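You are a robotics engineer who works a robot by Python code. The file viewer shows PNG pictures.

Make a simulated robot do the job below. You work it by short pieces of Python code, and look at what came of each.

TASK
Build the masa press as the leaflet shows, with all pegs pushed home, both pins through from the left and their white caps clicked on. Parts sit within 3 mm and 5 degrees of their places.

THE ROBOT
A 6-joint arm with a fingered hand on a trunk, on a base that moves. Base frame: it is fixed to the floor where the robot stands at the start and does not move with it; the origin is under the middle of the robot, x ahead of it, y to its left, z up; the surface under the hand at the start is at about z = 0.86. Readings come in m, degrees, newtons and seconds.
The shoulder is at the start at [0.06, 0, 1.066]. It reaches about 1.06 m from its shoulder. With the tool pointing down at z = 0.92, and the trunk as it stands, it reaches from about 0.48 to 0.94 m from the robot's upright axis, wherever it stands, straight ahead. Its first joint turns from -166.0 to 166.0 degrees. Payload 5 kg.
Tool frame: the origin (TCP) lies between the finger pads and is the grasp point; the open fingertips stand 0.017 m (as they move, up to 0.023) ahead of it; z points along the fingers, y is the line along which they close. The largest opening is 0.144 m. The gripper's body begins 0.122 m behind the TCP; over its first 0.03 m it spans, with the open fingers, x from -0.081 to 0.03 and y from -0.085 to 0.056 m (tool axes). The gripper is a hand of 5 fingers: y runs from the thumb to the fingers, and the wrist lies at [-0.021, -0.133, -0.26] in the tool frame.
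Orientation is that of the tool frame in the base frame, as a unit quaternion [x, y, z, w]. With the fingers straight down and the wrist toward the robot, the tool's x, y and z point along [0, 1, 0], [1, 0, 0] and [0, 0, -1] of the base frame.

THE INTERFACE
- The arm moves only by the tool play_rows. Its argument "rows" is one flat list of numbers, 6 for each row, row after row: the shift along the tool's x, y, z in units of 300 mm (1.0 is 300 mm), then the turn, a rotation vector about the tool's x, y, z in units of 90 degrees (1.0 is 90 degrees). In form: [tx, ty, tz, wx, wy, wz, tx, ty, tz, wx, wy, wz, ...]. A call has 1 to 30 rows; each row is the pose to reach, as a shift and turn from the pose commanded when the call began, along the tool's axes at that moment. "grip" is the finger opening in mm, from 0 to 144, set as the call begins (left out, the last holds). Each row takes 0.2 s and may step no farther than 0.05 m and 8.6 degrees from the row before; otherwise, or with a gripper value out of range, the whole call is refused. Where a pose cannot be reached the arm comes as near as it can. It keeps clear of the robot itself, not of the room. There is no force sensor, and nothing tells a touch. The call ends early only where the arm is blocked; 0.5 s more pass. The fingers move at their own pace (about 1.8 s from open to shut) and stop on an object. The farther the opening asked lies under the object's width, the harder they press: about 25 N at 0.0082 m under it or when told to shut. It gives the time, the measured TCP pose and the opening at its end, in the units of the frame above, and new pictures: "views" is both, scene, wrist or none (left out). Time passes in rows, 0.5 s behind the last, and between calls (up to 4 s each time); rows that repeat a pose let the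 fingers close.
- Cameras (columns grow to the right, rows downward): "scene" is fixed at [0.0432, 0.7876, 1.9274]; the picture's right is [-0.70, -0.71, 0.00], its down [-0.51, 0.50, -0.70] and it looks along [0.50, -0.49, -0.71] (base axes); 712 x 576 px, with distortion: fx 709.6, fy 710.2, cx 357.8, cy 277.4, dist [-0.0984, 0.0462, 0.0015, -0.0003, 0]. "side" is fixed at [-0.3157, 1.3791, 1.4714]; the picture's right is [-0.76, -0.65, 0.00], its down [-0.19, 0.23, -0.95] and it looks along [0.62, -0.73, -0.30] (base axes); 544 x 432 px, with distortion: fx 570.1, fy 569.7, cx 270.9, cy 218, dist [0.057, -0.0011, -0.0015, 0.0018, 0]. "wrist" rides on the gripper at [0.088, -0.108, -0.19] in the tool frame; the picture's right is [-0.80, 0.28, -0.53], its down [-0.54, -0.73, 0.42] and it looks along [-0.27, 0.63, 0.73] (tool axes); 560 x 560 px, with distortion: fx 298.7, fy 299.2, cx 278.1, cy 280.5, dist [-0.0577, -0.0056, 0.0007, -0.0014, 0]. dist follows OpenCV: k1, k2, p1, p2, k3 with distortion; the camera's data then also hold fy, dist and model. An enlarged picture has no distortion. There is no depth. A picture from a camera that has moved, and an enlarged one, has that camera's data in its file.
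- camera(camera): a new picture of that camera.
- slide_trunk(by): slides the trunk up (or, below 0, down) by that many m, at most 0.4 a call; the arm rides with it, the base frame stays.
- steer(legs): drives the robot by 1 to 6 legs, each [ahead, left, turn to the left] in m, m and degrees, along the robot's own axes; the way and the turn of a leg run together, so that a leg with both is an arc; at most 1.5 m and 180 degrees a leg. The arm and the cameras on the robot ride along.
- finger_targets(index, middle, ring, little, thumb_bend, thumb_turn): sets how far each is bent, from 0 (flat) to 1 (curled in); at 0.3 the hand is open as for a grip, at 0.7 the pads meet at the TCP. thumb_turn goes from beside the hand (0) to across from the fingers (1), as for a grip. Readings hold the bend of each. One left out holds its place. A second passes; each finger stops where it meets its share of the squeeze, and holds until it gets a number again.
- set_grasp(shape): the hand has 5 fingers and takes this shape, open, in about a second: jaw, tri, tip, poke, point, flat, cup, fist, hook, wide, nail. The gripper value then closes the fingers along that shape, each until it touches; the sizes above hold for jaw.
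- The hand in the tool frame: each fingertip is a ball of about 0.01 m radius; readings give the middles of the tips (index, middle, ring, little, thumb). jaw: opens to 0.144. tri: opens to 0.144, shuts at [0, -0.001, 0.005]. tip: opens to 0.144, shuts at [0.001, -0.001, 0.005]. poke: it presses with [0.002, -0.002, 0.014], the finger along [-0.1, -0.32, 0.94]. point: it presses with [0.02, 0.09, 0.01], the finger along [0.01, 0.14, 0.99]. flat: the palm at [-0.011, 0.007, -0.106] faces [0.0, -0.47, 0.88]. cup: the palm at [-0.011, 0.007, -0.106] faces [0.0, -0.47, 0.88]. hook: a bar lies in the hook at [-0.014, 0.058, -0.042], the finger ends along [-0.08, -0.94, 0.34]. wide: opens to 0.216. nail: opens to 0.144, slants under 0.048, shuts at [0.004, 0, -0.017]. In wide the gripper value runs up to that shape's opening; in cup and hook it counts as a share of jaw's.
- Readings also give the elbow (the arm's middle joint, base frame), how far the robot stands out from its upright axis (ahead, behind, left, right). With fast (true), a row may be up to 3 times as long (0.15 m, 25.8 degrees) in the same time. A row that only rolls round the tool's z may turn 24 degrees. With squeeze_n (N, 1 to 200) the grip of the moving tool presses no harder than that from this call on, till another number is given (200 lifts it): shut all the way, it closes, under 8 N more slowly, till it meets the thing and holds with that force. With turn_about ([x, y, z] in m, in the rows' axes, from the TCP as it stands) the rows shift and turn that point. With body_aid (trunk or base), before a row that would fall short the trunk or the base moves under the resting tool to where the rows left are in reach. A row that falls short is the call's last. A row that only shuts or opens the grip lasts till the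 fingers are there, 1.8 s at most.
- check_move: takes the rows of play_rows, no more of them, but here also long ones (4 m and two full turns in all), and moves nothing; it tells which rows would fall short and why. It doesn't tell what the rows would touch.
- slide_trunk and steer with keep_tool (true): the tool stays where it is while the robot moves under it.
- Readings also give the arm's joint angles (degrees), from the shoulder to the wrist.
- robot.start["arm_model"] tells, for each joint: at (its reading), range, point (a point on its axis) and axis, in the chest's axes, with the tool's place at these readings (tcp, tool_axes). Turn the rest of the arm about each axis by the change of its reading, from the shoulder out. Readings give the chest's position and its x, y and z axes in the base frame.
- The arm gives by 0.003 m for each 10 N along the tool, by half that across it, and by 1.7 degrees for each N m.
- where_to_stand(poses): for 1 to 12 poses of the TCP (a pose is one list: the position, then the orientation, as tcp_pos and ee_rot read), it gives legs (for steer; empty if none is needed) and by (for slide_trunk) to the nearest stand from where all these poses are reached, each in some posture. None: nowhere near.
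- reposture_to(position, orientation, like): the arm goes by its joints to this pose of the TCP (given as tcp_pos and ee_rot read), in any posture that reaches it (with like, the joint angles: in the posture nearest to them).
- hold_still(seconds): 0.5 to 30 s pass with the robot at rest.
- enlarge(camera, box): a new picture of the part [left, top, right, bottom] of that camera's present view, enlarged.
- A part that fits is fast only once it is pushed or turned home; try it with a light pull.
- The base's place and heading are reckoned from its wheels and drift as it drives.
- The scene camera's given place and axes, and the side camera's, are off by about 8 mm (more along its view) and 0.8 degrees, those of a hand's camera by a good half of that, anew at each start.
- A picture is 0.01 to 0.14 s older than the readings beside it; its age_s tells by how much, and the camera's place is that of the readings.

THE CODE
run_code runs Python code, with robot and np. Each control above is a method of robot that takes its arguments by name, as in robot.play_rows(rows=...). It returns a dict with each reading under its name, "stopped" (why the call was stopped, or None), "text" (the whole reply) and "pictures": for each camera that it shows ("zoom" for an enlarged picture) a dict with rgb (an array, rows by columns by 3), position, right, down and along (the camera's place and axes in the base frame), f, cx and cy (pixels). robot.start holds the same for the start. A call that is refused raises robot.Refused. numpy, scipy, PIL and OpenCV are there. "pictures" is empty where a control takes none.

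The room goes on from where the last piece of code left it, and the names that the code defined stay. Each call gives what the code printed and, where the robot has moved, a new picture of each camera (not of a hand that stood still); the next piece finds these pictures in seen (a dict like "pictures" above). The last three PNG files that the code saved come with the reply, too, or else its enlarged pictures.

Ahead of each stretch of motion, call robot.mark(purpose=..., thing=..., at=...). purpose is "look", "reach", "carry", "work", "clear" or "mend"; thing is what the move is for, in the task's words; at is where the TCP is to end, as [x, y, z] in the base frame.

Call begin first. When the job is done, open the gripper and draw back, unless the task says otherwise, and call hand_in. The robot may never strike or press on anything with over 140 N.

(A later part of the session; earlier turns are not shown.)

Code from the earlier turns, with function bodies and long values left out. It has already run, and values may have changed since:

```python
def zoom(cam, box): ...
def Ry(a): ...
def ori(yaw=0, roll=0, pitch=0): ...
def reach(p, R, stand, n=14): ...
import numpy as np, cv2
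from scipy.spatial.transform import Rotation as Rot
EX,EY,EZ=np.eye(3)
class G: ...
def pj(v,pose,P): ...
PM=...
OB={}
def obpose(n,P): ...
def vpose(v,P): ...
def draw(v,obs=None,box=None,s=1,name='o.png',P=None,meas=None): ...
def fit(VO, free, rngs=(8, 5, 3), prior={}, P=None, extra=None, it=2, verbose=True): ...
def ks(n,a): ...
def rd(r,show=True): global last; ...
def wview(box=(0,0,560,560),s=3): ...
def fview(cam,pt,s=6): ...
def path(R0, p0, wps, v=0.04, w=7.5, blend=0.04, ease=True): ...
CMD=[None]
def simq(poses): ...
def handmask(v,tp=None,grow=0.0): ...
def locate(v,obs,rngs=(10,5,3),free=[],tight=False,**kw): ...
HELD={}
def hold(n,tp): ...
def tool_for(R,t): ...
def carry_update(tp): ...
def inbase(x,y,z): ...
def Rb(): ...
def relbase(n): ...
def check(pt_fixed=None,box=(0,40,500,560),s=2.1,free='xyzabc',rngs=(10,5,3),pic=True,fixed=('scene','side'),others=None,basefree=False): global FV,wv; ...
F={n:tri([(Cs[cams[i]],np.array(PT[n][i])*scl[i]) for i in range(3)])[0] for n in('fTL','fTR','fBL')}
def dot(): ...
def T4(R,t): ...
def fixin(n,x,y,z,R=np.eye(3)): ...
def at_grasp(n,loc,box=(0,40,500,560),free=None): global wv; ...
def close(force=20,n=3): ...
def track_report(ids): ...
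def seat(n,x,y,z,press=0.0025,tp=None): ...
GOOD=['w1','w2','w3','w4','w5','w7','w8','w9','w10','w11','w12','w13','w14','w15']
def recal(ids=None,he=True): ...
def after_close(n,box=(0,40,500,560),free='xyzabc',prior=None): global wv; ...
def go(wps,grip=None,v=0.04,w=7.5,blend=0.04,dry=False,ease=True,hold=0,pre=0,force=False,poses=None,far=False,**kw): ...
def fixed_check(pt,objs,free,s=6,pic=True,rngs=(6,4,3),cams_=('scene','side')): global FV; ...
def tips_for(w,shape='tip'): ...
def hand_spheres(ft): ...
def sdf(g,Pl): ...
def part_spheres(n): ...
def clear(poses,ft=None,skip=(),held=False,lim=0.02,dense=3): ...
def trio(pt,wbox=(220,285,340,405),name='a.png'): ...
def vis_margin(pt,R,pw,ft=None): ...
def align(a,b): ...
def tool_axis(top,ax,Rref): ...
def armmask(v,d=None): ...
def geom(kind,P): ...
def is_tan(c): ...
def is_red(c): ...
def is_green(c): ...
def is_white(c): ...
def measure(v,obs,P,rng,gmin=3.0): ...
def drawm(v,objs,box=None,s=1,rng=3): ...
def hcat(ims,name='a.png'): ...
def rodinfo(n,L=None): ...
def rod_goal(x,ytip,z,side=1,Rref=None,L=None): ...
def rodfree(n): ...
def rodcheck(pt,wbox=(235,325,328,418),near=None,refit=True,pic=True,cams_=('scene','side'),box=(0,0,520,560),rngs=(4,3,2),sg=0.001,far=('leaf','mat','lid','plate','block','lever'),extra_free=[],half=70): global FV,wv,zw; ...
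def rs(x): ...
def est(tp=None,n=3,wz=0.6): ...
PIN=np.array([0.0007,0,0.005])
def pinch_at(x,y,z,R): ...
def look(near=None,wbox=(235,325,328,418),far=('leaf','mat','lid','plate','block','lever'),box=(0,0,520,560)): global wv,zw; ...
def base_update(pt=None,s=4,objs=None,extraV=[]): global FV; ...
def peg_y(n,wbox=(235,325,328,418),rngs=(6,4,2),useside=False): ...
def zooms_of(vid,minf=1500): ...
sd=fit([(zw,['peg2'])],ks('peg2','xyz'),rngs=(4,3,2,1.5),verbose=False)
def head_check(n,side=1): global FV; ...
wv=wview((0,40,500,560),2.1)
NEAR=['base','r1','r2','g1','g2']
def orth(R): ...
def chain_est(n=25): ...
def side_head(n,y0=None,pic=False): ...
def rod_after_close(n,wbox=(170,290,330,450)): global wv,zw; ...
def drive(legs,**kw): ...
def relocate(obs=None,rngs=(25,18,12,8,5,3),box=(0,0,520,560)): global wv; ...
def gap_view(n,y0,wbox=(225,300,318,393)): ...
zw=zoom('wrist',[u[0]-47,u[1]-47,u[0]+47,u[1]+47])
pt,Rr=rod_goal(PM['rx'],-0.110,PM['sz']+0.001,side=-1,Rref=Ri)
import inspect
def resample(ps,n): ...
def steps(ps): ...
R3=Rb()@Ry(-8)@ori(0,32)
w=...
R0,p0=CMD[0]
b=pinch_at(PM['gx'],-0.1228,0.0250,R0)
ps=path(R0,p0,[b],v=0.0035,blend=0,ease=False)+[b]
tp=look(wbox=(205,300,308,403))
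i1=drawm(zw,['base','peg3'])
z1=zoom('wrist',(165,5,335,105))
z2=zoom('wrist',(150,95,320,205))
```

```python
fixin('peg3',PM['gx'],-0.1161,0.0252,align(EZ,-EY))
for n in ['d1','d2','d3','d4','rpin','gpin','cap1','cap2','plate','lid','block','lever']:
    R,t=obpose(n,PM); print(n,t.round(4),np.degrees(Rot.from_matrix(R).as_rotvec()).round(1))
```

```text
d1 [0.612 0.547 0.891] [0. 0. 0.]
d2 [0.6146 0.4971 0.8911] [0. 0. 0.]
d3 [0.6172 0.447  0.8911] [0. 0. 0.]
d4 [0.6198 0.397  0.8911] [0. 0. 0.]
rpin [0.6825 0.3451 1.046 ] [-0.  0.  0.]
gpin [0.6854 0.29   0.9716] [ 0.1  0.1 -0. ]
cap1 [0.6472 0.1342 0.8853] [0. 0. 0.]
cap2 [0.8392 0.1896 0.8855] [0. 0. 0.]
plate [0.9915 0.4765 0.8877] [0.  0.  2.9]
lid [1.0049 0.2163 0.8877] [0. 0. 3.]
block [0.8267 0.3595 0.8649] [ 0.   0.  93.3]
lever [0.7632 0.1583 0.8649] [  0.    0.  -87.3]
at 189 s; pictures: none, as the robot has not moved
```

```python
stand=(0.128,-0.134,0,1.062)
print(last['robot x, y, heading'],last['chest position'])
for n in ['d1','d2']:
    t=obpose(n,PM)[1]
    for yaw in (0,20,40,55):
        R=ori(yaw); p=t-[0,0,0.004]-R@PIN
        print(n,yaw,clear([(p+[0,0,0.06],R),(p,R)],ft=tips_for(0.024),skip=(n,),lim=0.03),reach(p,R,stand))
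for y in (0.05,-0.05):
    for yaw in (-30,-15,0,15,30):
        R=ori(yaw); p=inbase(0,y,0.0404+0.012)-R@PIN
        print(y,yaw,clear([(p+[0,0,0.06],R),(p,R)],ft=tips_for(0.024),skip=('base',),lim=0.05),reach(p,R,stand))
```

```text
[0.1282, -0.1339, -0.2] [0.13, -0.1298, 1.0651]
d1 0 [(5.2, 'ds1', 'indextip', 1), (7.8, 'ps1', 'indextip', 1), (9.9, 'mat', 'indextip', 1), (20.1, 'table', 'indextip', 1), (23.4, 'ps2', 'ring', 1)] (array([-66.,  56.,  50., -59.,  74.,  60.]), np.float64(0.0), np.float64(0.06), np.float64(0.06))
d1 20 [(5.2, 'ds1', 'indextip', 1), (9.9, 'mat', 'indextip', 1), (12.0, 'ps1', 'indextip', 1), (20.1, 'table', 'indextip', 1), (26.9, 'ps2', 'ring', 1), (28.0, 'ds2', 'thumbtip', 1)] (array([-63.,  49.,  63., -49.,  53.,  50.]), np.float64(0.0), np.float64(0.074), np.float64(0.074))
d1 40 [(5.2, 'ds1', 'indextip', 1), (9.9, 'mat', 'indextip', 1), (20.0, 'ps1', 'middle', 1), (20.1, 'table', 'indextip', 1), (20.7, 'ds2', 'thumbtip', 1), (23.8, 'd2', 'thumbtip', 1)] (array([-60.,  45.,  69., -32.,  38.,  25.]), np.float64(0.0), np.float64(0.073), np.float64(0.068))
d1 55 [(5.2, 'ds1', 'indextip', 1), (9.9, 'mat', 'indextip', 1), (15.7, 'ds2', 'thumbtip', 1), (17.8, 'd2', 'thumbtip', 1), (20.1, 'table', 'indextip', 1), (23.5, 'ps1', 'ring', 1)] (array([-57.,  45.,  69., -11.,  33.,  -5.]), np.float64(0.0), np.float64(0.076), np.float64(0.06))
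d2 0 [(5.4, 'ds2', 'indextip', 1), (7.8, 'ps2', 'indextip', 1), (9.9, 'mat', 'indextip', 1), (20.2, 'table', 'indextip', 1), (23.5, 'ps3', 'ring', 1)] (array([-64.,  47.,  67., -59.,  66.,  66.]), np.float64(0.0), np.float64(0.079), np.float64(0.079))
d2 20 [(5.4, 'ds2', 'indextip', 1), (9.9, 'mat', 'indextip', 1), (12.0, 'ps2', 'indextip', 1), (20.2, 'table', 'indextip', 1), (25.7, 'ps1', 'indextip', 1), (27.0, 'ps3', 'ring', 1), (28.1, 'ds3', 'thumbtip', 1), (29.3, 'ds1', 'indextip', 1)] (array([-61.,  41.,  76., -50.,  47.,  54.]), np.float64(0.0), np.float64(0.079), np.float64(0.076))
d2 40 [(5.3, 'ds2', 'indextip', 1), (9.9, 'mat', 'indextip', 1), (20.1, 'ps2', 'middle', 1), (20.2, 'table', 'indextip', 1), (20.7, 'ds3', 'thumbtip', 1), (21.8, 'ds1', 'indextip', 1), (22.7, 'd1', 'indextip', 1), (23.5, 'ps1', 'indextip', 1), (23.9, 'd3', 'thumbtip', 1)] (array([-57.,  38.,  81., -31.,  32.,  27.]), np.float64(0.0), np.float64(0.066), np.float64(0.062))
d2 55 [(5.3, 'ds2', 'indextip', 1), (9.9, 'mat', 'indextip', 1), (15.8, 'ds3', 'thumbtip', 1), (15.9, 'd1', 'indextip', 1), (16.6, 'ds1', 'indextip', 1), (17.9, 'd3', 'thumbtip', 1), (20.2, 'table', 'indextip', 1), (22.0, 'ps1', 'middle', 1), (23.6, 'ps2', 'ring', 1)] (array([-54.,  38.,  80.,  -6.,  28.,  -9.]), np.float64(0.0), np.float64(0.064), np.float64(0.055))
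0.05 -30 [(40.2, 'table', 'indextip', 1), (42.9, 'g1', 'index', 1)] (array([  8.,   7., 124., -48.,  22.,  53.]), np.float64(0.0), np.float64(0.044), np.float64(0.044))
0.05 -15 [(40.1, 'g1', 'index', 1), (40.2, 'table', 'indextip', 1), (49.8, 'r2', 'thumb', 1)] (array([ 13.,   6., 124., -10.,  14.,   4.]), np.float64(0.0), np.float64(0.03), np.float64(0.03))
0.05 0 [(39.9, 'g1', 'middle', 1), (40.2, 'table', 'indextip', 1), (41.7, 'g2', 'little', 1), (47.1, 'r2', 'thumb', 1)] (array([ 18.,   8., 123.,  32.,  20., -55.]), np.float64(0.0), np.float64(0.04), np.float64(0.04))
0.05 15 [(29.5, 'g1', 'little', 1), (31.1, 'g2', 'little', 1), (40.2, 'table', 'indextip', 1), (48.1, 'r2', 'thumb', 1)] (array([ 21.,  11., 119.,  41.,  33., -84.]), np.float64(0.0), np.float64(0.064), np.float64(0.064))
0.05 30 [(16.8, 'g1', 'little', 1), (33.8, 'g2', 'little', 1), (40.2, 'table', 'indextip', 1)] (array([  24.,   15.,  113.,   38.,   46., -102.]), np.float64(0.0), np.float64(0.089), np.float64(0.08))
-0.05 -30 [(40.2, 'table', 'indextip', 1), (49.5, 'g2', 'index', 1)] (array([ 21.,  11., 119., -26.,  17.,  24.]), np.float64(0.0), np.float64(0.036), np.float64(0.036))
-0.05 -15 [(40.2, 'table', 'indextip', 1), (42.1, 'g2', 'index', 1)] (array([ 25.,  11., 118.,  19.,  18., -36.]), np.float64(0.0), np.float64(0.037), np.float64(0.037))
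-0.05 0 [(40.2, 'table', 'indextip', 1), (40.3, 'g2', 'index', 1), (47.7, 'r1', 'thumb', 1)] (array([ 29.,  14., 115.,  37.,  29., -73.]), np.float64(0.0), np.float64(0.057), np.float64(0.057))
-0.05 15 [(39.1, 'g2', 'middle', 1), (40.2, 'table', 'indextip', 1), (47.3, 'r1', 'thumb', 1)] (array([ 32.,  17., 110.,  38.,  42., -94.]), np.float64(0.0), np.float64(0.082), np.float64(0.078))
-0.05 30 [(32.2, 'g2', 'ring', 1), (40.2, 'table', 'indextip', 1)] (array([  34.,   22.,  103.,   32.,   55., -109.]), np.float64(0.0), np.float64(0.103), np.float64(0.083))
at 189 s; pictures: none, as the robot has not moved
```

```python
def plan(w,v=0.047,blend=0.05,ft=None,skip=(),held=False,lim=0.025,pre=0,wv_=7.8):
    R0,p0=CMD[0]; ps=[(p0,R0)]*pre+path(R0,p0,w,v,wv_,blend)
    s_,a_=steps(ps); print('n',len(ps),'maxstep',s_.max(),a_.max(),'|',simq(ps)[0]); print(' ',clear(ps,ft=ft,skip=skip,held=held,lim=lim)); return ps
def over(n,R,dz):
    t=obpose(n,PM)[1]; return t+[0,0,dz]-R@PIN,R
R0,p0=CMD[0]
Rd=ori(32)
w=[(p0+Rb()@[-0.005,-0.02,0.02],R0),(np.array([0.80,-0.42,1.02]),ori(5,22,-4)),(np.array([0.70,-0.22,1.05]),ori(10,8,-10)),(np.array([0.60,0.15,1.05]),ori(22,0,-12)),(np.array([0.585,0.42,1.02]),ori(30,0,-5)),over('d1',Rd,0.06),over('d1',Rd,0.028)]
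ps=plan(w,ft=tips_for(0.024),skip=('peg3',))
```

```text
n 28 maxstep 46.0 5.4 | rows 28 end q [-62.  44.  67. -40.  46.  34.] maxerr 0.0mm minsv 0.076 maxdq 9 elbow max 116 min 66
  [(10.1, 'rpin', 'ring', 21), (22.3, 'd1', 'indextip', 27), (23.5, 'table', 'thumbtip', 0), (24.0, 'base', 'indextip', 0)]
at 189 s; pictures: none, as the robot has not moved
```

```python
w=[(p0+Rb()@[-0.005,-0.02,0.02],R0),(np.array([0.80,-0.42,1.02]),ori(5,22,-4)),(np.array([0.69,-0.22,1.05]),ori(10,8,-10)),(np.array([0.58,0.15,1.04]),ori(22,0,-12)),(np.array([0.56,0.44,1.01]),ori(30,0,-5)),over('d1',Rd,0.055),over('d1',Rd,0.026)]
ps=plan(w,ft=tips_for(0.024),skip=('peg3',))
robot.mark(purpose='reach',thing='dowel',at=list(ps[-1][0]))
go(None,poses=ps,grip=24)
def prelook(n,wbox=(215,310,325,420),free='xyz'):
    global wv,zw
    wv=wview((0,0,520,560),2.1); tp=locate(wv,[k for k in OB if k!='table']); GOOD.append(wv['id'])
    zw=zoom('wrist',wbox); zw.update(cam='wrist',id=wv['id'],st=wv['st'],rd=wv['rd'],col=True,rs=2,sig=1.0); handmask(zw,grow=-0.003)
    R,t=obpose(n,PM); print(n,'origin in tool mm',(tp[0].T@(t-tp[1])*1000).round(1),'tips',last['fingertips'][0],last['fingertips'][4]); return tp
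tp=prelook('d1',(190,320,310,440)); hcat([drawm(zw,['d1','ds1','ps1','d2','ds2'])])
```

```text
n 28 maxstep 46.0 5.4 | rows 28 end q [-62.  44.  67. -40.  46.  34.] maxerr 0.0mm minsv 0.076 maxdq 9 elbow max 119 min 66
  [(20.6, 'd1', 'indextip', 27), (22.3, 'rpin', 'little', 22), (23.7, 'table', 'thumbtip', 0), (24.1, 'base', 'indextip', 0)]
rows 28 end q [-62.  44.  67. -40.  46.  34.] maxerr 0.0mm minsv 0.076 maxdq 9 elbow max 119 min 66
t 195.4 tcp [0.6148, 0.5491, 0.9275] [0.484, 0.875, -0.001, 0.001] w 0.0255 q [-61.2, 43.4, 0.0, 67.1, -39.2, 45.8, 33.7] chest [0.128, -0.1261, 1.066]  
 meas-aim mm [2.7 1.7 1. ] deg [-0.19 -0.03  0.13] | meas-chain [2.5 2.1 0.8] [-0.17  0.06  0.03]
w67 he_t [ 0.0853 -0.1089 -0.1902] he_R diff [0.0628 0.2288 0.0017]
 view w67 n 344 med|r| 0.44 out% 3
 vis-read mm [-0.3  1.6 -0.5] deg [-0.02  0.11 -0.01] sd [np.float64(0.09), np.float64(0.06), np.float64(0.15)]
d1 origin in tool mm [-0.8 -3.6 31.5] tips [0.0007, 0.0202, 0.0049] [0.0001, -0.0233, 0.0037]
at 195 s; pictures: scene, wrist, side, a.png
```

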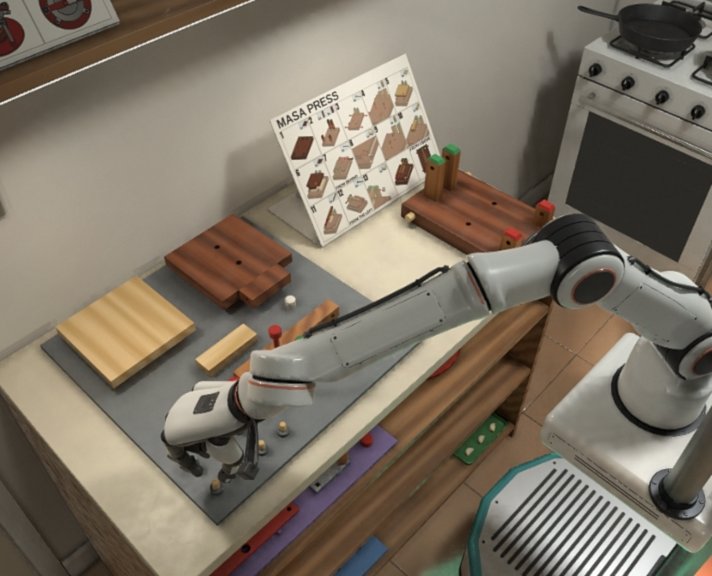

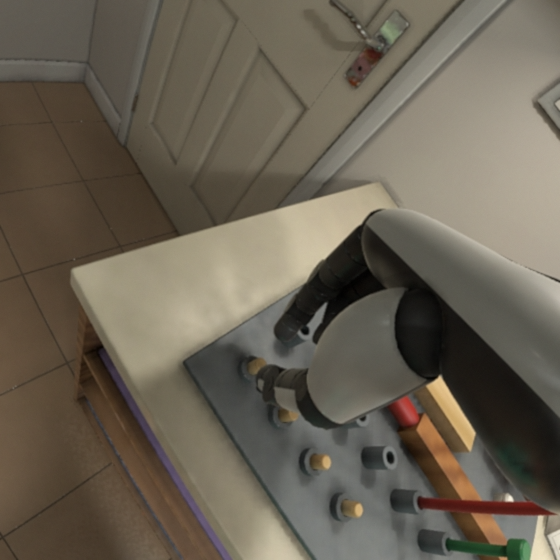

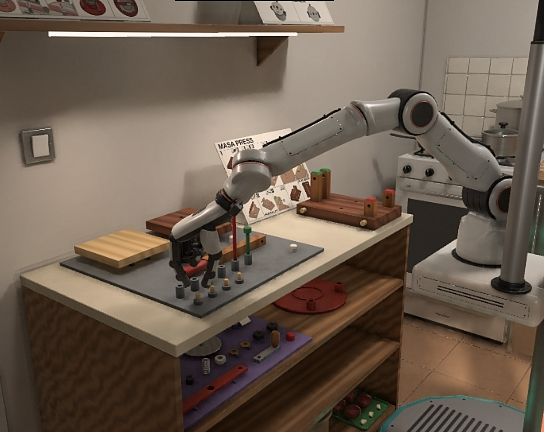

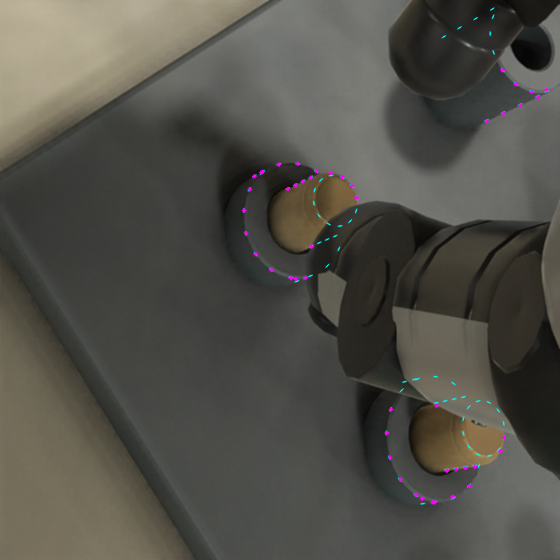

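```python
CMD[0]=est(tp)
g=over('d1',Rd,-0.0047)
mid=(np.r_[g[0][:2],g[0][2]+0.016],Rd)
ps=path(*CMD[0],[mid,g],v=0.011,blend=0.005)
robot.mark(purpose='reach',thing='dowel',at=list(g[0]))
go(None,poses=ps)
tp=prelook('d1',(220,305,320,405)); i1=drawm(zw,['d1','ds1'])
FV=[fview(c,obpose('d1',PM)[1]) for c in ('scene','side')]
def crop(v,pt,objs,half=70,size=420):
    u=pj(v,vpose(v,PM),np.array([pt]))[0][0].astype(int); l,t=max(u[0]-half,0),max(u[1]-half,0); return draw(v,objs,(l,t,l+2*half,t+2*half),size/2/half,name=None)
hcat([cv2.resize(i1,(420,420))]+[crop(v,obpose('d1',PM)[1],['d1','ds1'],110) for v in FV])
```

```text
est-vis mm [-0.5 -0.9 -0.1] deg [ 0.04 -0.04 -0.01]
rows 5 end q [-61.  45.  69. -41.  42.  38.] maxerr 0.0mm minsv 0.074 maxdq 1 elbow max 69 min 67
t 196.7 tcp [0.611, 0.5453, 0.8955] [0.483, 0.875, 0.002, 0.001] w 0.0255 q [-61.3, 44.0, 0.0, 70.6, -41.1, 41.1, 38.8] chest [0.128, -0.126, 1.066]  
 meas-aim mm [-1.2 -2.2 -0.2] deg [ 0.11 -0.19  0.23] | meas-chain [0.7 0.8 0. ] [-0.04 -0.06  0.23]
w68 he_t [ 0.0861 -0.1093 -0.1895] he_R diff [0.0185 0.1002 0.0527]
 view w68 n 266 med|r| 0.5 out% 3
 vis-read mm [1.2 1.8 0.4] deg [-0.1   0.03 -0.1 ] sd [np.float64(0.11), np.float64(0.06), np.float64(0.16)]
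d1 origin in tool mm [1.  0.2 0.4] tips [0.0007, 0.0202, 0.0049] [0.0001, -0.0233, 0.0037]
at 197 s; pictures: scene, wrist, side, a.png
```

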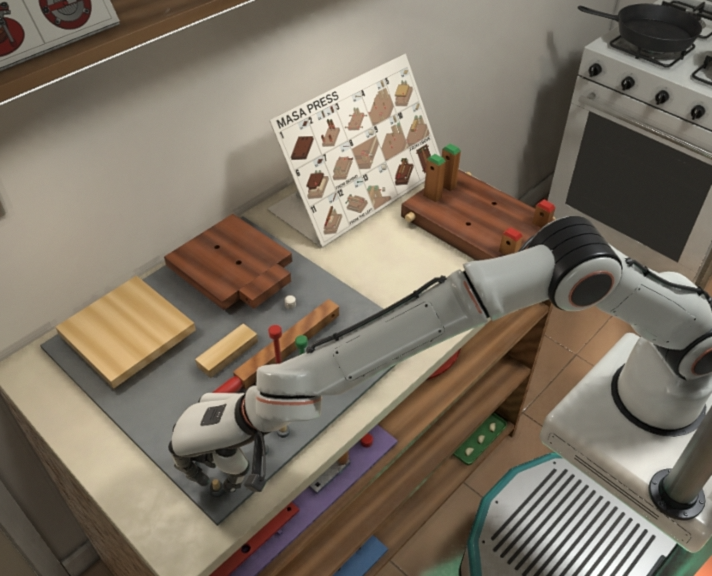

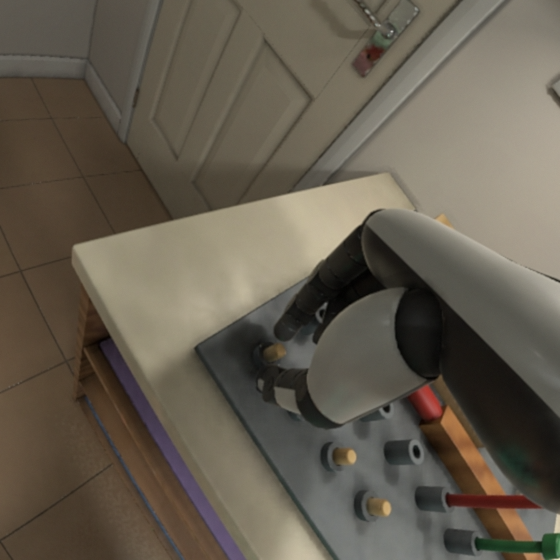

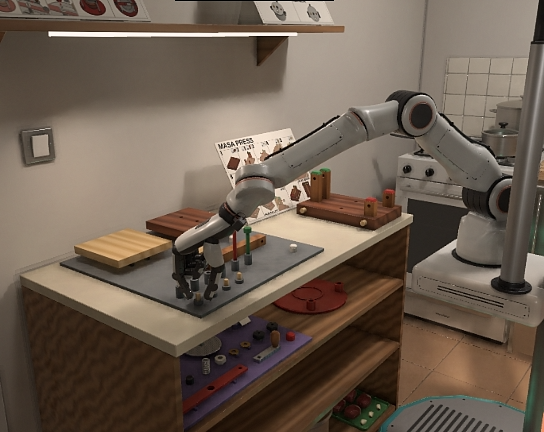

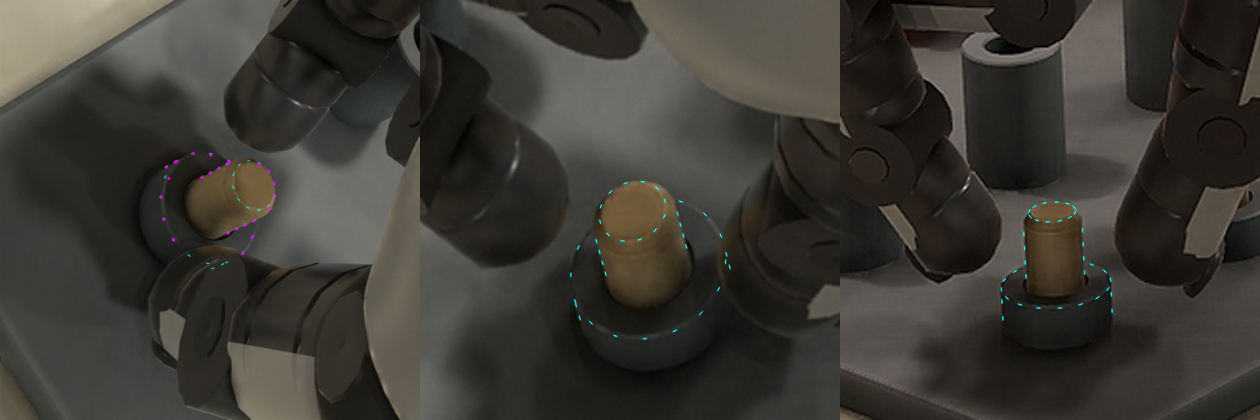

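```python
close(18,3)
def dowel_after(n):
    global wv,zw,FV
    wv=wview((0,0,520,560),2.1); tp=locate(wv,[k for k in OB if k not in(n,'table')]); GOOD.append(wv['id'])
    zw=zoom('wrist',(220,305,320,405)); zw.update(cam='wrist',id=wv['id'],st=wv['st'],rd=wv['rd'],col=True,rs=1.5,sig=0.8); handmask(zw,grow=-0.003)
    pt=obpose(n,PM)[1]; FV=[fview(c,pt) for c in ('scene','side')]
    hold(n,tp)
    hcat([cv2.resize(drawm(zw,[n]),(420,420))]+[crop(v,pt,[n],110) for v in FV]); return tp
tp=dowel_after('d1')
```

```text
rows 3 end q [-61.  45.  69. -41.  42.  38.] maxerr 0.0mm minsv 0.074 maxdq 1 elbow max 69 min 69
t 198.8 tcp [0.6109, 0.5453, 0.8956] [0.484, 0.875, 0.002, 0.001] w 0.0105 q [-61.3, 44.0, 0.0, 70.6, -41.1, 41.1, 38.9] chest [0.128, -0.126, 1.066]  
 meas-aim mm [-1.3 -2.2 -0.1] deg [ 0.11 -0.19  0.13] | meas-chain [0.7 0.6 0.1] [-0.04 -0.06  0.13]
 tips [0.0007, 0.013, 0.0049] [0.0, -0.0128, 0.0045]
w69 he_t [ 0.0859 -0.1095 -0.1896] he_R diff [ 0.0267  0.1122 -0.008 ]
 view w69 n 247 med|r| 0.51 out% 3
 vis-read mm [1.2 1.8 0.3] deg [-0.08  0.05 -0.04] sd [np.float64(0.12), np.float64(0.08), np.float64(0.18)]
held d1 t [0.001  0.0003 0.0005] axes [[-0.531, 0.847, 0.002], [0.847, 0.531, 0.0], [-0.001, 0.002, -1.0]]
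at 199 s; pictures: scene, wrist, side, a.png
```

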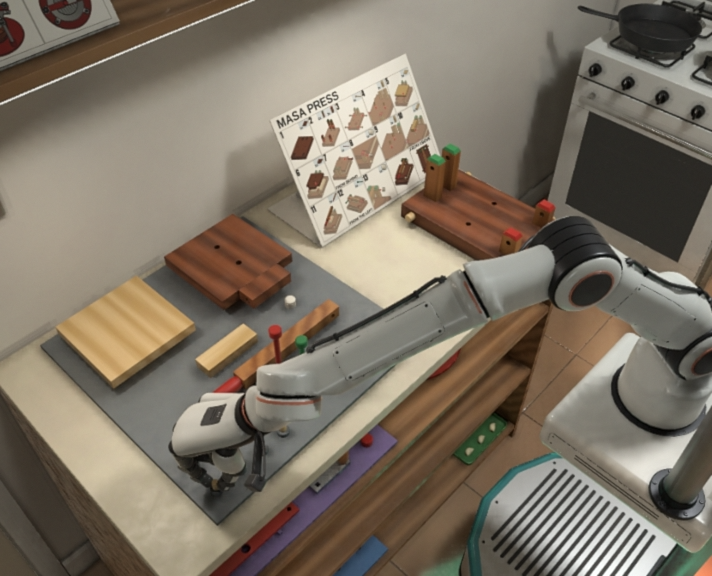

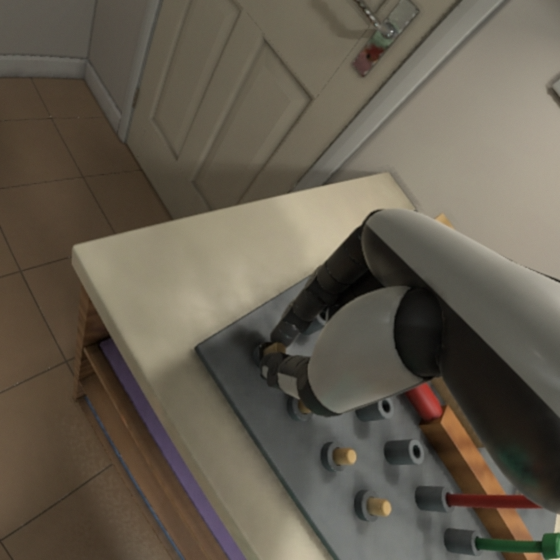

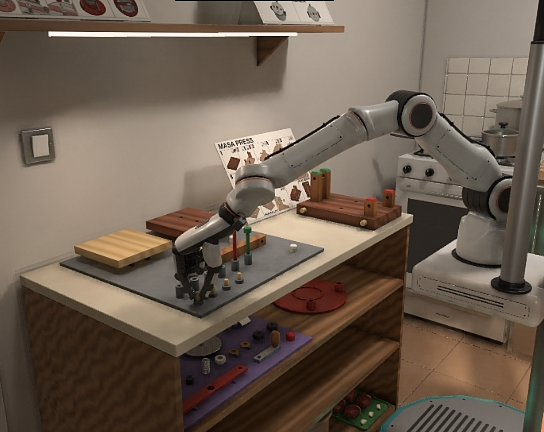

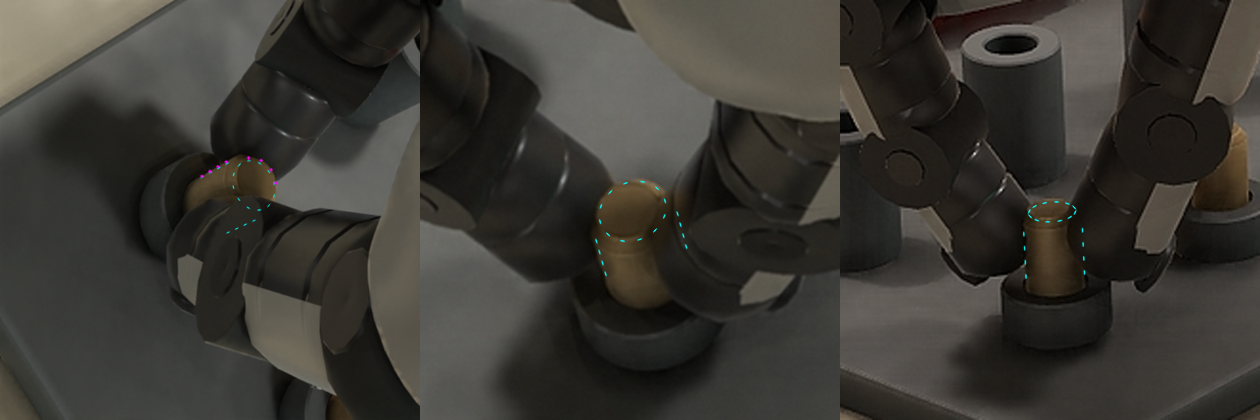

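```python
CMD[0]=est(tp); R0,p0=CMD[0]
def dowel_goal(top,Rref): return tool_axis(top,EZ,Rref)
Rh=ori(15)
g=dowel_goal(inbase(0,-PM['dy'],0.0404+0.036),Rh)
lift=[(p0+[0,0,z],R0) for z in (0.005,0.013,0.024)]
w=[(p0+[0,0,0.055],R0),(np.array([0.56,0.44,1.01]),ori(30,0,-5)),(np.array([0.58,0.15,1.03]),ori(24,0,-12)),(np.array([0.70,-0.22,1.02]),ori(17,0,-8)),(g[0]+[0,0,0.045],g[1]),g]
ps=lift+path(lift[-1][1],lift[-1][0],w,0.047,7.8,0.04)
print(steps(ps),simq(ps)); print(clear(ps,held=True,lim=0.03,skip=('ds1',)))
robot.mark(purpose='carry',thing='dowel',at=list(g[0]))
go(None,poses=ps)
tp=rodcheck(inbase(0,-PM['dy'],0.06),wbox=(205,315,315,425),refit=False,half=110)
```

```text
est-vis mm [-0.1 -0.  -0.1] deg [-0.    0.03 -0.02]
(array([ 5.,  8., 11., 18., 34., 45., 45., 43., 45., 45., 45., 45., 45., 45., 45., 45., 45., 45., 45., 45., 45., 45., 45., 45., 42., 32., 18.]), array([0. , 0. , 0. , 0. , 1.1, 1.8, 1.8, 1.6, 1.4, 1.4, 1.4, 1.4, 1.4, 1.1, 0.9, 0.9, 0.9, 0.9, 0.9, 0.9, 0.9, 1.1, 2. , 2.8, 2.5, 1.1, 0. ])) ('rows 27 end q [ 33.  16. 108.  35.  45. -92.] maxerr 0.0mm minsv 0.074 maxdq 9 elbow max 121 min 67', np.float64(0.00925584703072884))
[(2.0, 'mat', 'PART', 0), (7.0, 'base', 'PART', 26), (12.2, 'table', 'PART', 0), (21.0, 'rpin', 'little', 8), (22.8, 'ps1', 'middle', 0), (26.1, 'ds2', 'thumbtip', 0), (28.0, 'd2', 'thumbtip', 0)]
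rows 27 end q [ 33.  16. 108.  35.  45. -92.] maxerr 0.0mm minsv 0.074 maxdq 9 elbow max 121 min 67
t 205.3 tcp [0.7283, -0.3419, 0.9348] [0.61, 0.792, 0.001, 0.001] w 0.0104 q [32.9, 15.7, 0.0, 108.9, 35.2, 44.3, -92.7] chest [0.1283, -0.1293, 1.0655]  
 meas-aim mm [-0.8 -1.5 -0.8] deg [ 0.   -0.   -0.18] | meas-chain [ 1.   0.6 -0.4] [-0.1   0.06 -0.11]
w70 he_t [ 0.0861 -0.109  -0.1898] he_R diff [-0.1343  0.2072 -0.0514]
 view w70 n 330 med|r| 0.59 out% 5
 vis-read mm [-0.8 -0.6 -0.4] deg [ 0.09 -0.11  0.07] sd [np.float64(0.02), np.float64(0.02), np.float64(0.05)]
  d1 top mm [ -1.6 -52.1  75.3] tip [ -1.6 -52.1  50.3] axis [-0.002  -0.0015  1.    ]
at 205 s; pictures: scene, wrist, side, a.png
```

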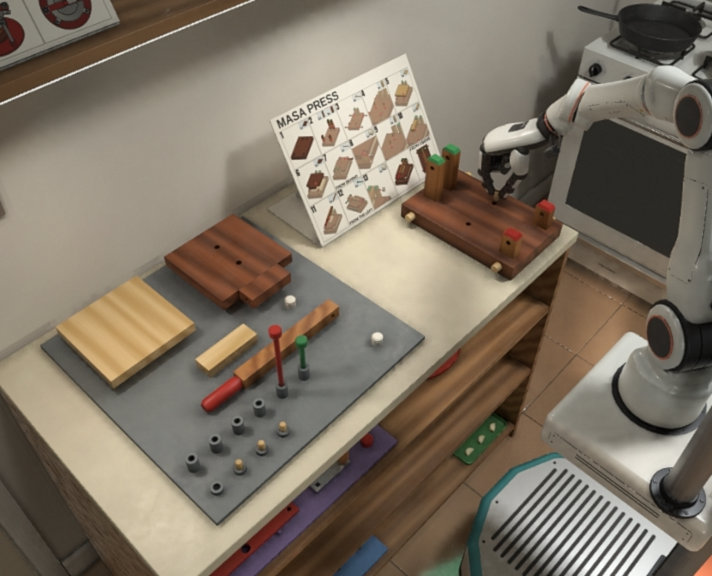

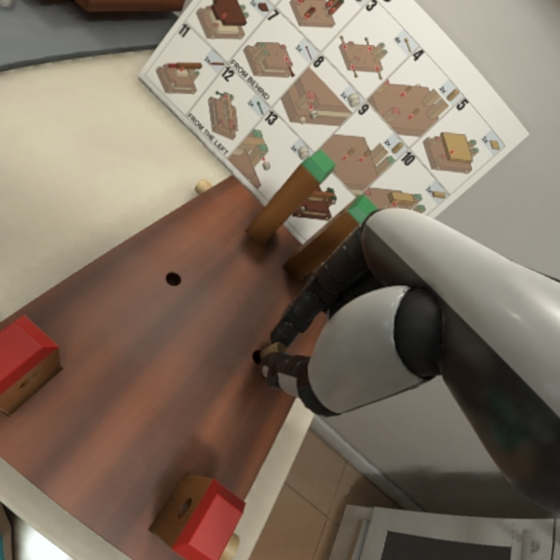

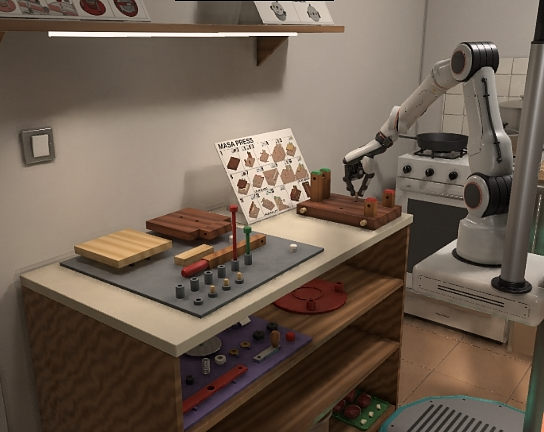

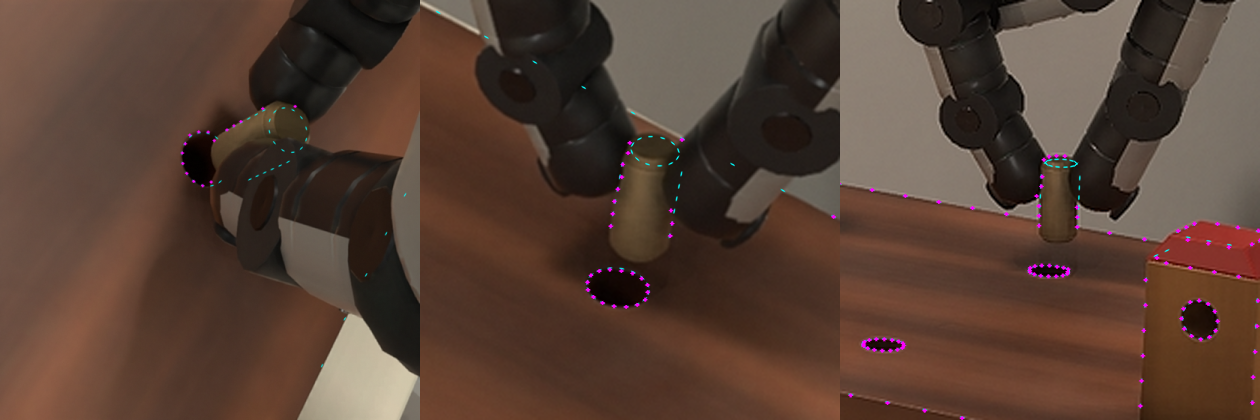

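```python
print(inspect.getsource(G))
_geom5=geom
def geom(kind,P):
    if kind=='dowel':
        g=G(); L,r,c=P['dwL'],P['dwr'],P['dch']
        g.rod([0,0,-L+c],[0,0,-c],r,10); g.hole([0,0,-c],EZ,r,24,'sil'); g.hole([0,0,-L+c],-EZ,r,24,'sil'); g.hole([0,0,0],EZ,r-c,20,'rim'); return g
    return _geom5(kind,P)
for v in FV: v['mask'][:]=0; handmask(v,tp,grow=-0.004)
F=rodfree('d1'); PM['dwL']=0.026
sd=fit([(zw,['d1'])]+[(v,['d1']) for v in FV],F+['dwL'],rngs=(8,5,3,2),prior={k:(PM[k],0.002 if k[-1] in 'xyz' else 0.05) for k in F}); print(PM['dwL'],sd)
rodinfo('d1')
pt=inbase(0,-PM['dy'],0.06)
def cropm(v,pt,objs,half=70,size=420):
    u=pj(v,vpose(v,PM),np.array([pt]))[0][0].astype(int); l,t=max(u[0]-half,0),max(u[1]-half,0); return drawm(v,objs,(l,t,l+2*half,t+2*half),size/2/half)
hcat([cv2.resize(drawm(zw,['d1','base']),(420,420))]+[cropm(v,pt,['d1','base'],60) for v in FV])
```

```text
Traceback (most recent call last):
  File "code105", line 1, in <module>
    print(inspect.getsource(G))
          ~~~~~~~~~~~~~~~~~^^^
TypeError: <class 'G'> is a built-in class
at 205 s; pictures: none, as the robot has not moved
```

```python
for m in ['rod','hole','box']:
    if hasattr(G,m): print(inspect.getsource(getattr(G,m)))
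_geom5=geom
def geom(kind,P):
    if kind=='dowel':
        g=G(); L,r,c=P['dwL'],P['dwr'],P['dch']
        g.rod([0,0,-L+c],[0,0,-c],r,10); g.hole([0,0,-c],EZ,r,24,'sil'); g.hole([0,0,-L+c],-EZ,r,24,'sil'); g.hole([0,0,0],EZ,r-c,20,'rim'); return g
    return _geom5(kind,P)
for v in FV: handmask(v,tp,grow=-0.004)
F=rodfree('d1'); PM['dwL']=0.026
sd=fit([(zw,['d1'])]+[(v,['d1']) for v in FV],F+['dwL'],rngs=(8,5,3,2),prior={k:(PM[k],0.002 if k[-1] in 'xyz' else 0.05) for k in F}); print(PM['dwL'],sd)
rodinfo('d1')
pt=inbase(0,-PM['dy'],0.06)
def cropm(v,pt,objs,half=70,size=420):
    u=pj(v,vpose(v,PM),np.array([pt]))[0][0].astype(int); l,t=max(u[0]-half,0),max(u[1]-half,0); return drawm(v,objs,(l,t,l+2*half,t+2*half),size/2/half)
hcat([cv2.resize(drawm(zw,['d1','base']),(420,420))]+[cropm(v,pt,['d1','base'],60) for v in FV])
```

```text
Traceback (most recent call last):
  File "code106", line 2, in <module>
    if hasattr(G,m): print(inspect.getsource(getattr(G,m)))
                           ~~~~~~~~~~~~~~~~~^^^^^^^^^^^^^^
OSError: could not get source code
at 205 s; pictures: none, as the robot has not moved
```

```python
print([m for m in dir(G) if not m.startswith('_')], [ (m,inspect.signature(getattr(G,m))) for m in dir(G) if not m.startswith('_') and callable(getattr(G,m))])
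_geom5=geom
def geom(kind,P):
    if kind=='dowel':
        g=G(); L,r,c=P['dwL'],P['dwr'],P['dch']
        g.rod([0,0,-L+c],[0,0,-c],r,10); g.hole([0,0,-c],EZ,r,24,'sil'); g.hole([0,0,-L+c],-EZ,r,24,'sil'); g.hole([0,0,0],EZ,r-c,20,'rim'); return g
    return _geom5(kind,P)
for v in FV: handmask(v,tp,grow=-0.004)
F=rodfree('d1'); PM['dwL']=0.026
sd=fit([(zw,['d1'])]+[(v,['d1']) for v in FV],F+['dwL'],rngs=(8,5,3,2),prior={k:(PM[k],0.002 if k[-1] in 'xyz' else 0.05) for k in F}); print(PM['dwL'],sd)
rodinfo('d1')
pt=inbase(0,-PM['dy'],0.06)
def cropm(v,pt,objs,half=70,size=420):
    u=pj(v,vpose(v,PM),np.array([pt]))[0][0].astype(int); l,t=max(u[0]-half,0),max(u[1]-half,0); return drawm(v,objs,(l,t,l+2*half,t+2*half),size/2/half)
hcat([cv2.resize(drawm(zw,['d1','base']),(420,420))]+[cropm(v,pt,['d1','base'],60) for v in FV])
```

```text
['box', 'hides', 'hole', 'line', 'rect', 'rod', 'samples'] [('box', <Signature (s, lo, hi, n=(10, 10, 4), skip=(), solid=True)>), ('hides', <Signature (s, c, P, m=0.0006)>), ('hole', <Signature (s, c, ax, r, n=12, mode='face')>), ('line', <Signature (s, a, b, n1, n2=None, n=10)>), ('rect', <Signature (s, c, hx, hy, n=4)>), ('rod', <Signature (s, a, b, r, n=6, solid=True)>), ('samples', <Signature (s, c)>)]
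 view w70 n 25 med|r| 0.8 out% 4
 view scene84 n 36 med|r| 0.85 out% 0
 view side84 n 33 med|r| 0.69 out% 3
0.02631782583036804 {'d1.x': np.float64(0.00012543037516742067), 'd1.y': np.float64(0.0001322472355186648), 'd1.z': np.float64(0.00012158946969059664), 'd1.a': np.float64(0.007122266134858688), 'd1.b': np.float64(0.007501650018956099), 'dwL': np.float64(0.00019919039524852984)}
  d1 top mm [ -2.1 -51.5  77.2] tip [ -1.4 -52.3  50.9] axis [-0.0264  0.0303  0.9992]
at 205 s; pictures: a.png
```

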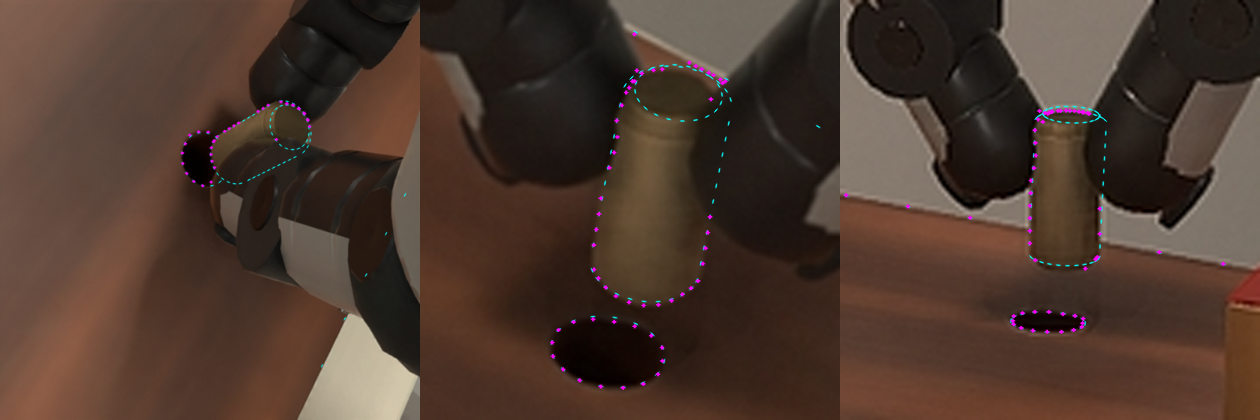

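```python
PM['dwL']=0.026
CMD[0]=est(tp); R0,p0=CMD[0]
tip=np.array([-1.5,-52.2,50.7])/1000; tgt=np.array([0,-PM['dy'],0.0404])
dvis=p0-tp[1]  # est vs vision
def shift(z): return (tp[1]+Rb()@(tgt+[0,0,z]-tip),R0)
ps=[shift(0.0065),shift(0.003),shift(0.0),shift(-0.0035),shift(-0.007)]
print(steps(ps))
robot.mark(purpose='work',thing='dowel',at=list(ps[-1][0]))
go(None,poses=ps)
tp=rodcheck(inbase(0,-PM['dy'],0.05),wbox=(205,315,315,425),refit=False,half=80)
```

```text
est-vis mm [-0.  -0.   0.2] deg [0.   0.01 0.01]
(array([5., 3., 3., 4., 3.]), array([0., 0., 0., 0., 0.]))
rows 5 end q [ 32.  17. 110.  38.  42. -94.] maxerr 0.0mm minsv 0.082 maxdq 1 elbow max 110 min 109
t 206.8 tcp [0.7282, -0.341, 0.9174] [0.609, 0.793, 0.002, 0.002] w 0.0107 q [32.6, 17.0, 0.0, 109.9, 38.2, 42.2, -94.9] chest [0.1284, -0.1294, 1.0655]  
 meas-aim mm [-0.8 -0.7  0.3] deg [-0.07 -0.06  0.08] | meas-chain [-0.6 -0.3 -0.4] [-0.08 -0.09  0.05]
w71 he_t [ 0.0881 -0.1088 -0.1884] he_R diff [-0.0982  0.1504  0.0989]
 view w71 n 301 med|r| 0.65 out% 7
 vis-read mm [ 0.1  0.9 -0.7] deg [ 0.06 -0.01 -0.12] sd [np.float64(0.02), np.float64(0.02), np.float64(0.05)]
  d1 top mm [ -0.7 -49.8  57.6] tip [ -0.7 -49.8  31.6] axis [-0.0031 -0.0013  1.    ]
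at 207 s; pictures: scene, wrist, side, a.png
```

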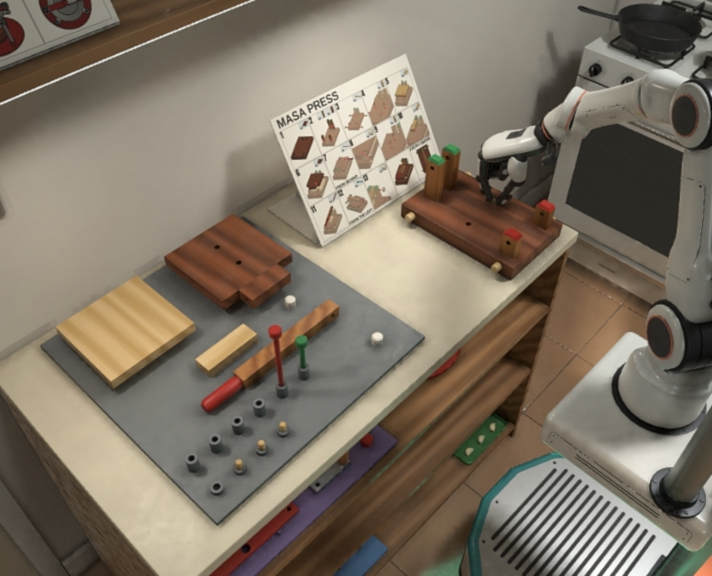

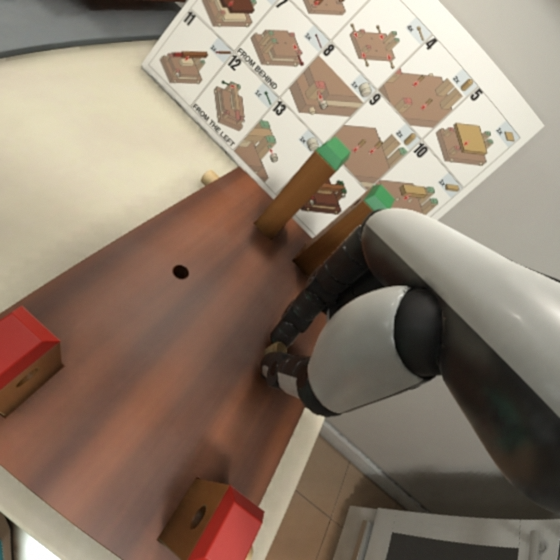

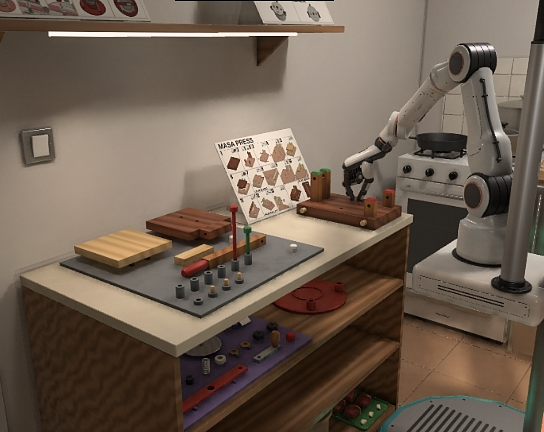

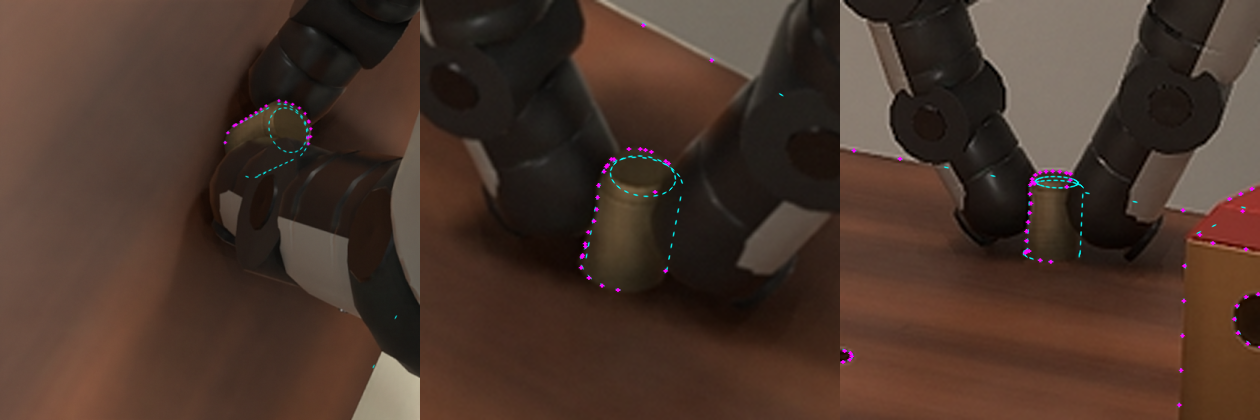

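```python
R0,p0=CMD[0]
robot.mark(purpose='clear',thing='dowel',at=list(p0+[0,0,0.021]))
go([(p0+[0,0,0.021],R0)],grip=22,v=0.011,pre=3)
HELD.clear(); fixin('d1',0,-PM['dy'],0.056)
def dowel_h(n,half=70,wbox=(205,315,315,425),rngs=(14,8,4,2)):
    global FV
    tp=look(wbox=wbox); pt=obpose(n,PM)[1]; FV=[fview(c,pt) for c in ('scene','side')]
    for v in FV: v.update(rd=last,col=True); handmask(v,tp,grow=-0.003); armmask(v)
    sd=fit([(zw,[n]+NEAR)]+[(v,[n]+NEAR) for v in FV],ks(n,'z'),rngs=rngs,verbose=False); print(n,'top',round(PM[n+'.z']*1000,1))
    hcat([cv2.resize(drawm(zw,[n]+NEAR),(420,420))]+[cropm(v,pt,[n]+NEAR,half) for v in FV]); return tp
tp=dowel_h('d1')
```

```text
rows 7 end q [ 32.  16. 109.  35.  44. -92.] maxerr 0.0mm minsv 0.082 maxdq 1 elbow max 110 min 109
t 209.5 tcp [0.7297, -0.34, 0.9401] [0.609, 0.793, 0.002, 0.002] w 0.0206 q [32.5, 15.3, 0.0, 108.7, 34.5, 44.5, -91.8] chest [0.1283, -0.1293, 1.0654]  
 meas-aim mm [0.7 0.3 2. ] deg [-0.07 -0.06  0.08] | meas-chain [0.9 0.7 1.3] [-0.07 -0.09  0.04]
w72 he_t [ 0.0856 -0.1087 -0.1892] he_R diff [0.1174 0.0566 0.14  ]
 view w72 n 336 med|r| 0.68 out% 5
 vis-read mm [-0.3  0.1 -1.1] deg [ 0.02  0.04 -0.09] sd [np.float64(0.02), np.float64(0.02), np.float64(0.05)]
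 pinch in base mm [  0.1 -50.   75.3]
d1 top 53.6
at 209 s; pictures: scene, wrist, side, a.png
```

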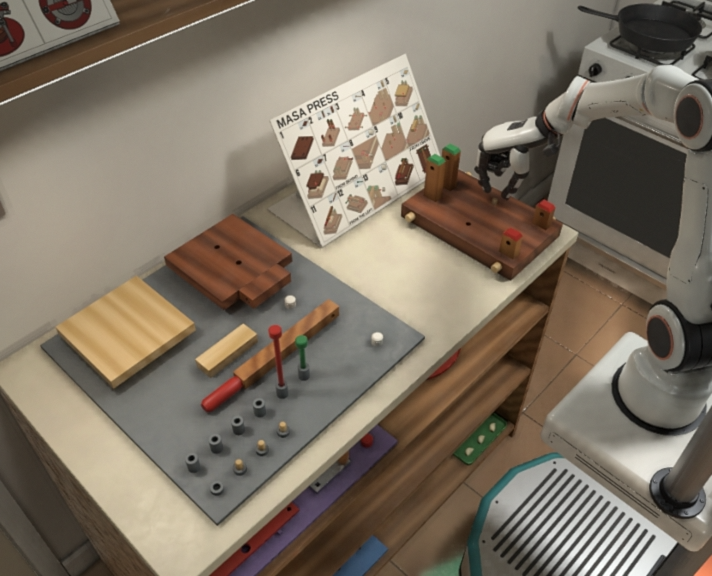

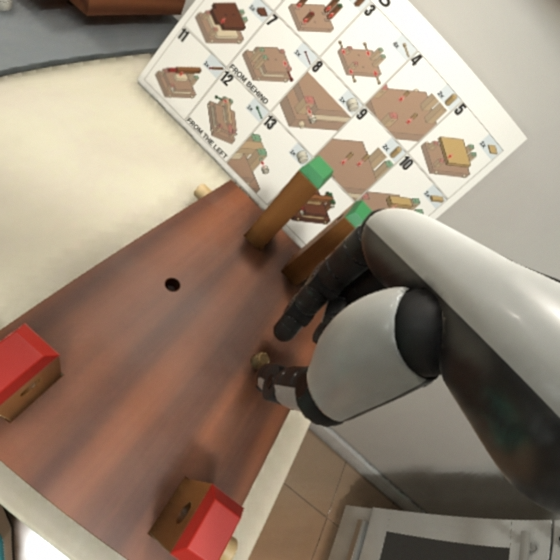

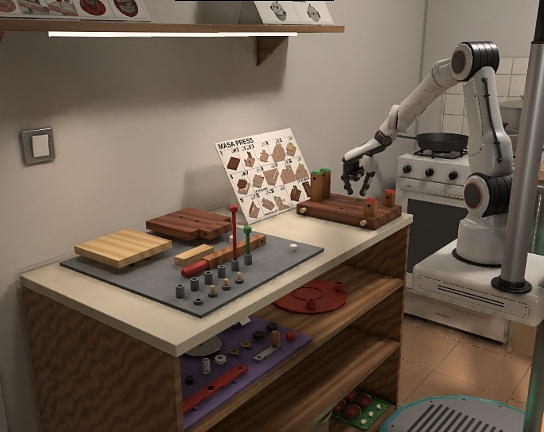

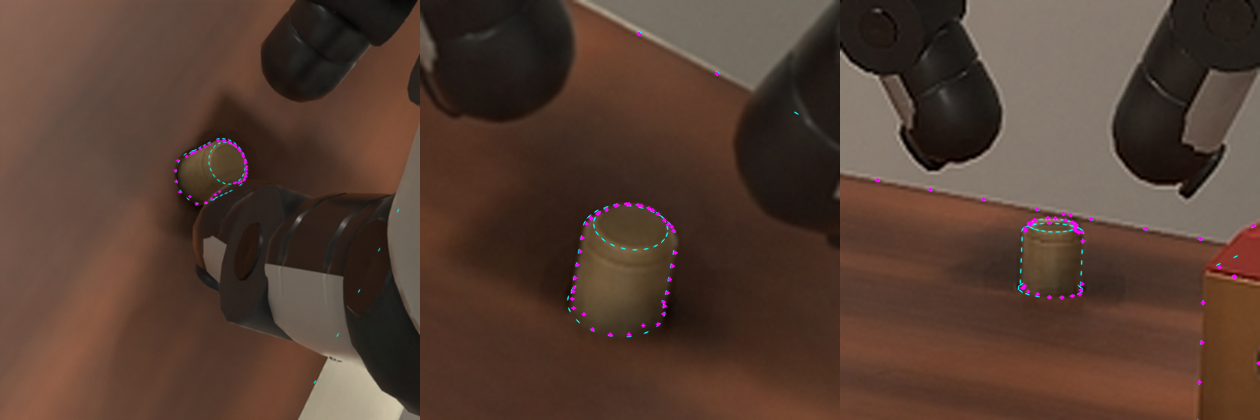

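```python
CMD[0]=est(tp); R0,p0=CMD[0]
ps=[pinch_at(0,-PM['dy'],z,R0) for z in (0.073,0.069,0.0645,0.0605,0.057,0.057)]
robot.mark(purpose='work',thing='dowel',at=list(ps[-1][0]))
go(None,poses=ps,grip=0,squeeze_n=25)
tp=dowel_h('d1',rngs=(6,4,2)); print(last['fingertips'][0],last['fingertips'][4])
```

```text
est-vis mm [-0.4 -0.2 -0.5] deg [ 0.03 -0.   -0.  ]
rows 6 end q [ 32.  17. 109.  37.  43. -94.] maxerr 0.0mm minsv 0.083 maxdq 1 elbow max 109 min 109
t 211.2 tcp [0.7302, -0.3389, 0.9255] [0.611, 0.792, 0.003, 0.004] w 0.0 q [32.4, 16.6, 0.0, 109.4, 37.2, 42.8, -93.8] chest [0.1279, -0.1291, 1.0655]  
 meas-aim mm [1.  1.1 4.8] deg [-0.09 -0.29 -0.16] | meas-chain [1.1 1.4 4.4] [-0.11 -0.32 -0.19]
w73 he_t [ 0.0858 -0.1071 -0.191 ] he_R diff [ 0.1181  0.2459 -0.0525]
 view w73 n 319 med|r| 0.62 out% 6
 vis-read mm [ 0.6 -0.2 -0.5] deg [0.06 0.03 0.1 ] sd [np.float64(0.02), np.float64(0.02), np.float64(0.05)]
 pinch in base mm [  1.6 -49.2  61.3]
d1 top 50.8
[0.0023, 0.004, 0.0044] [-0.0004, -0.0116, 0.0044]
at 211 s; pictures: scene, wrist, side, a.png
```

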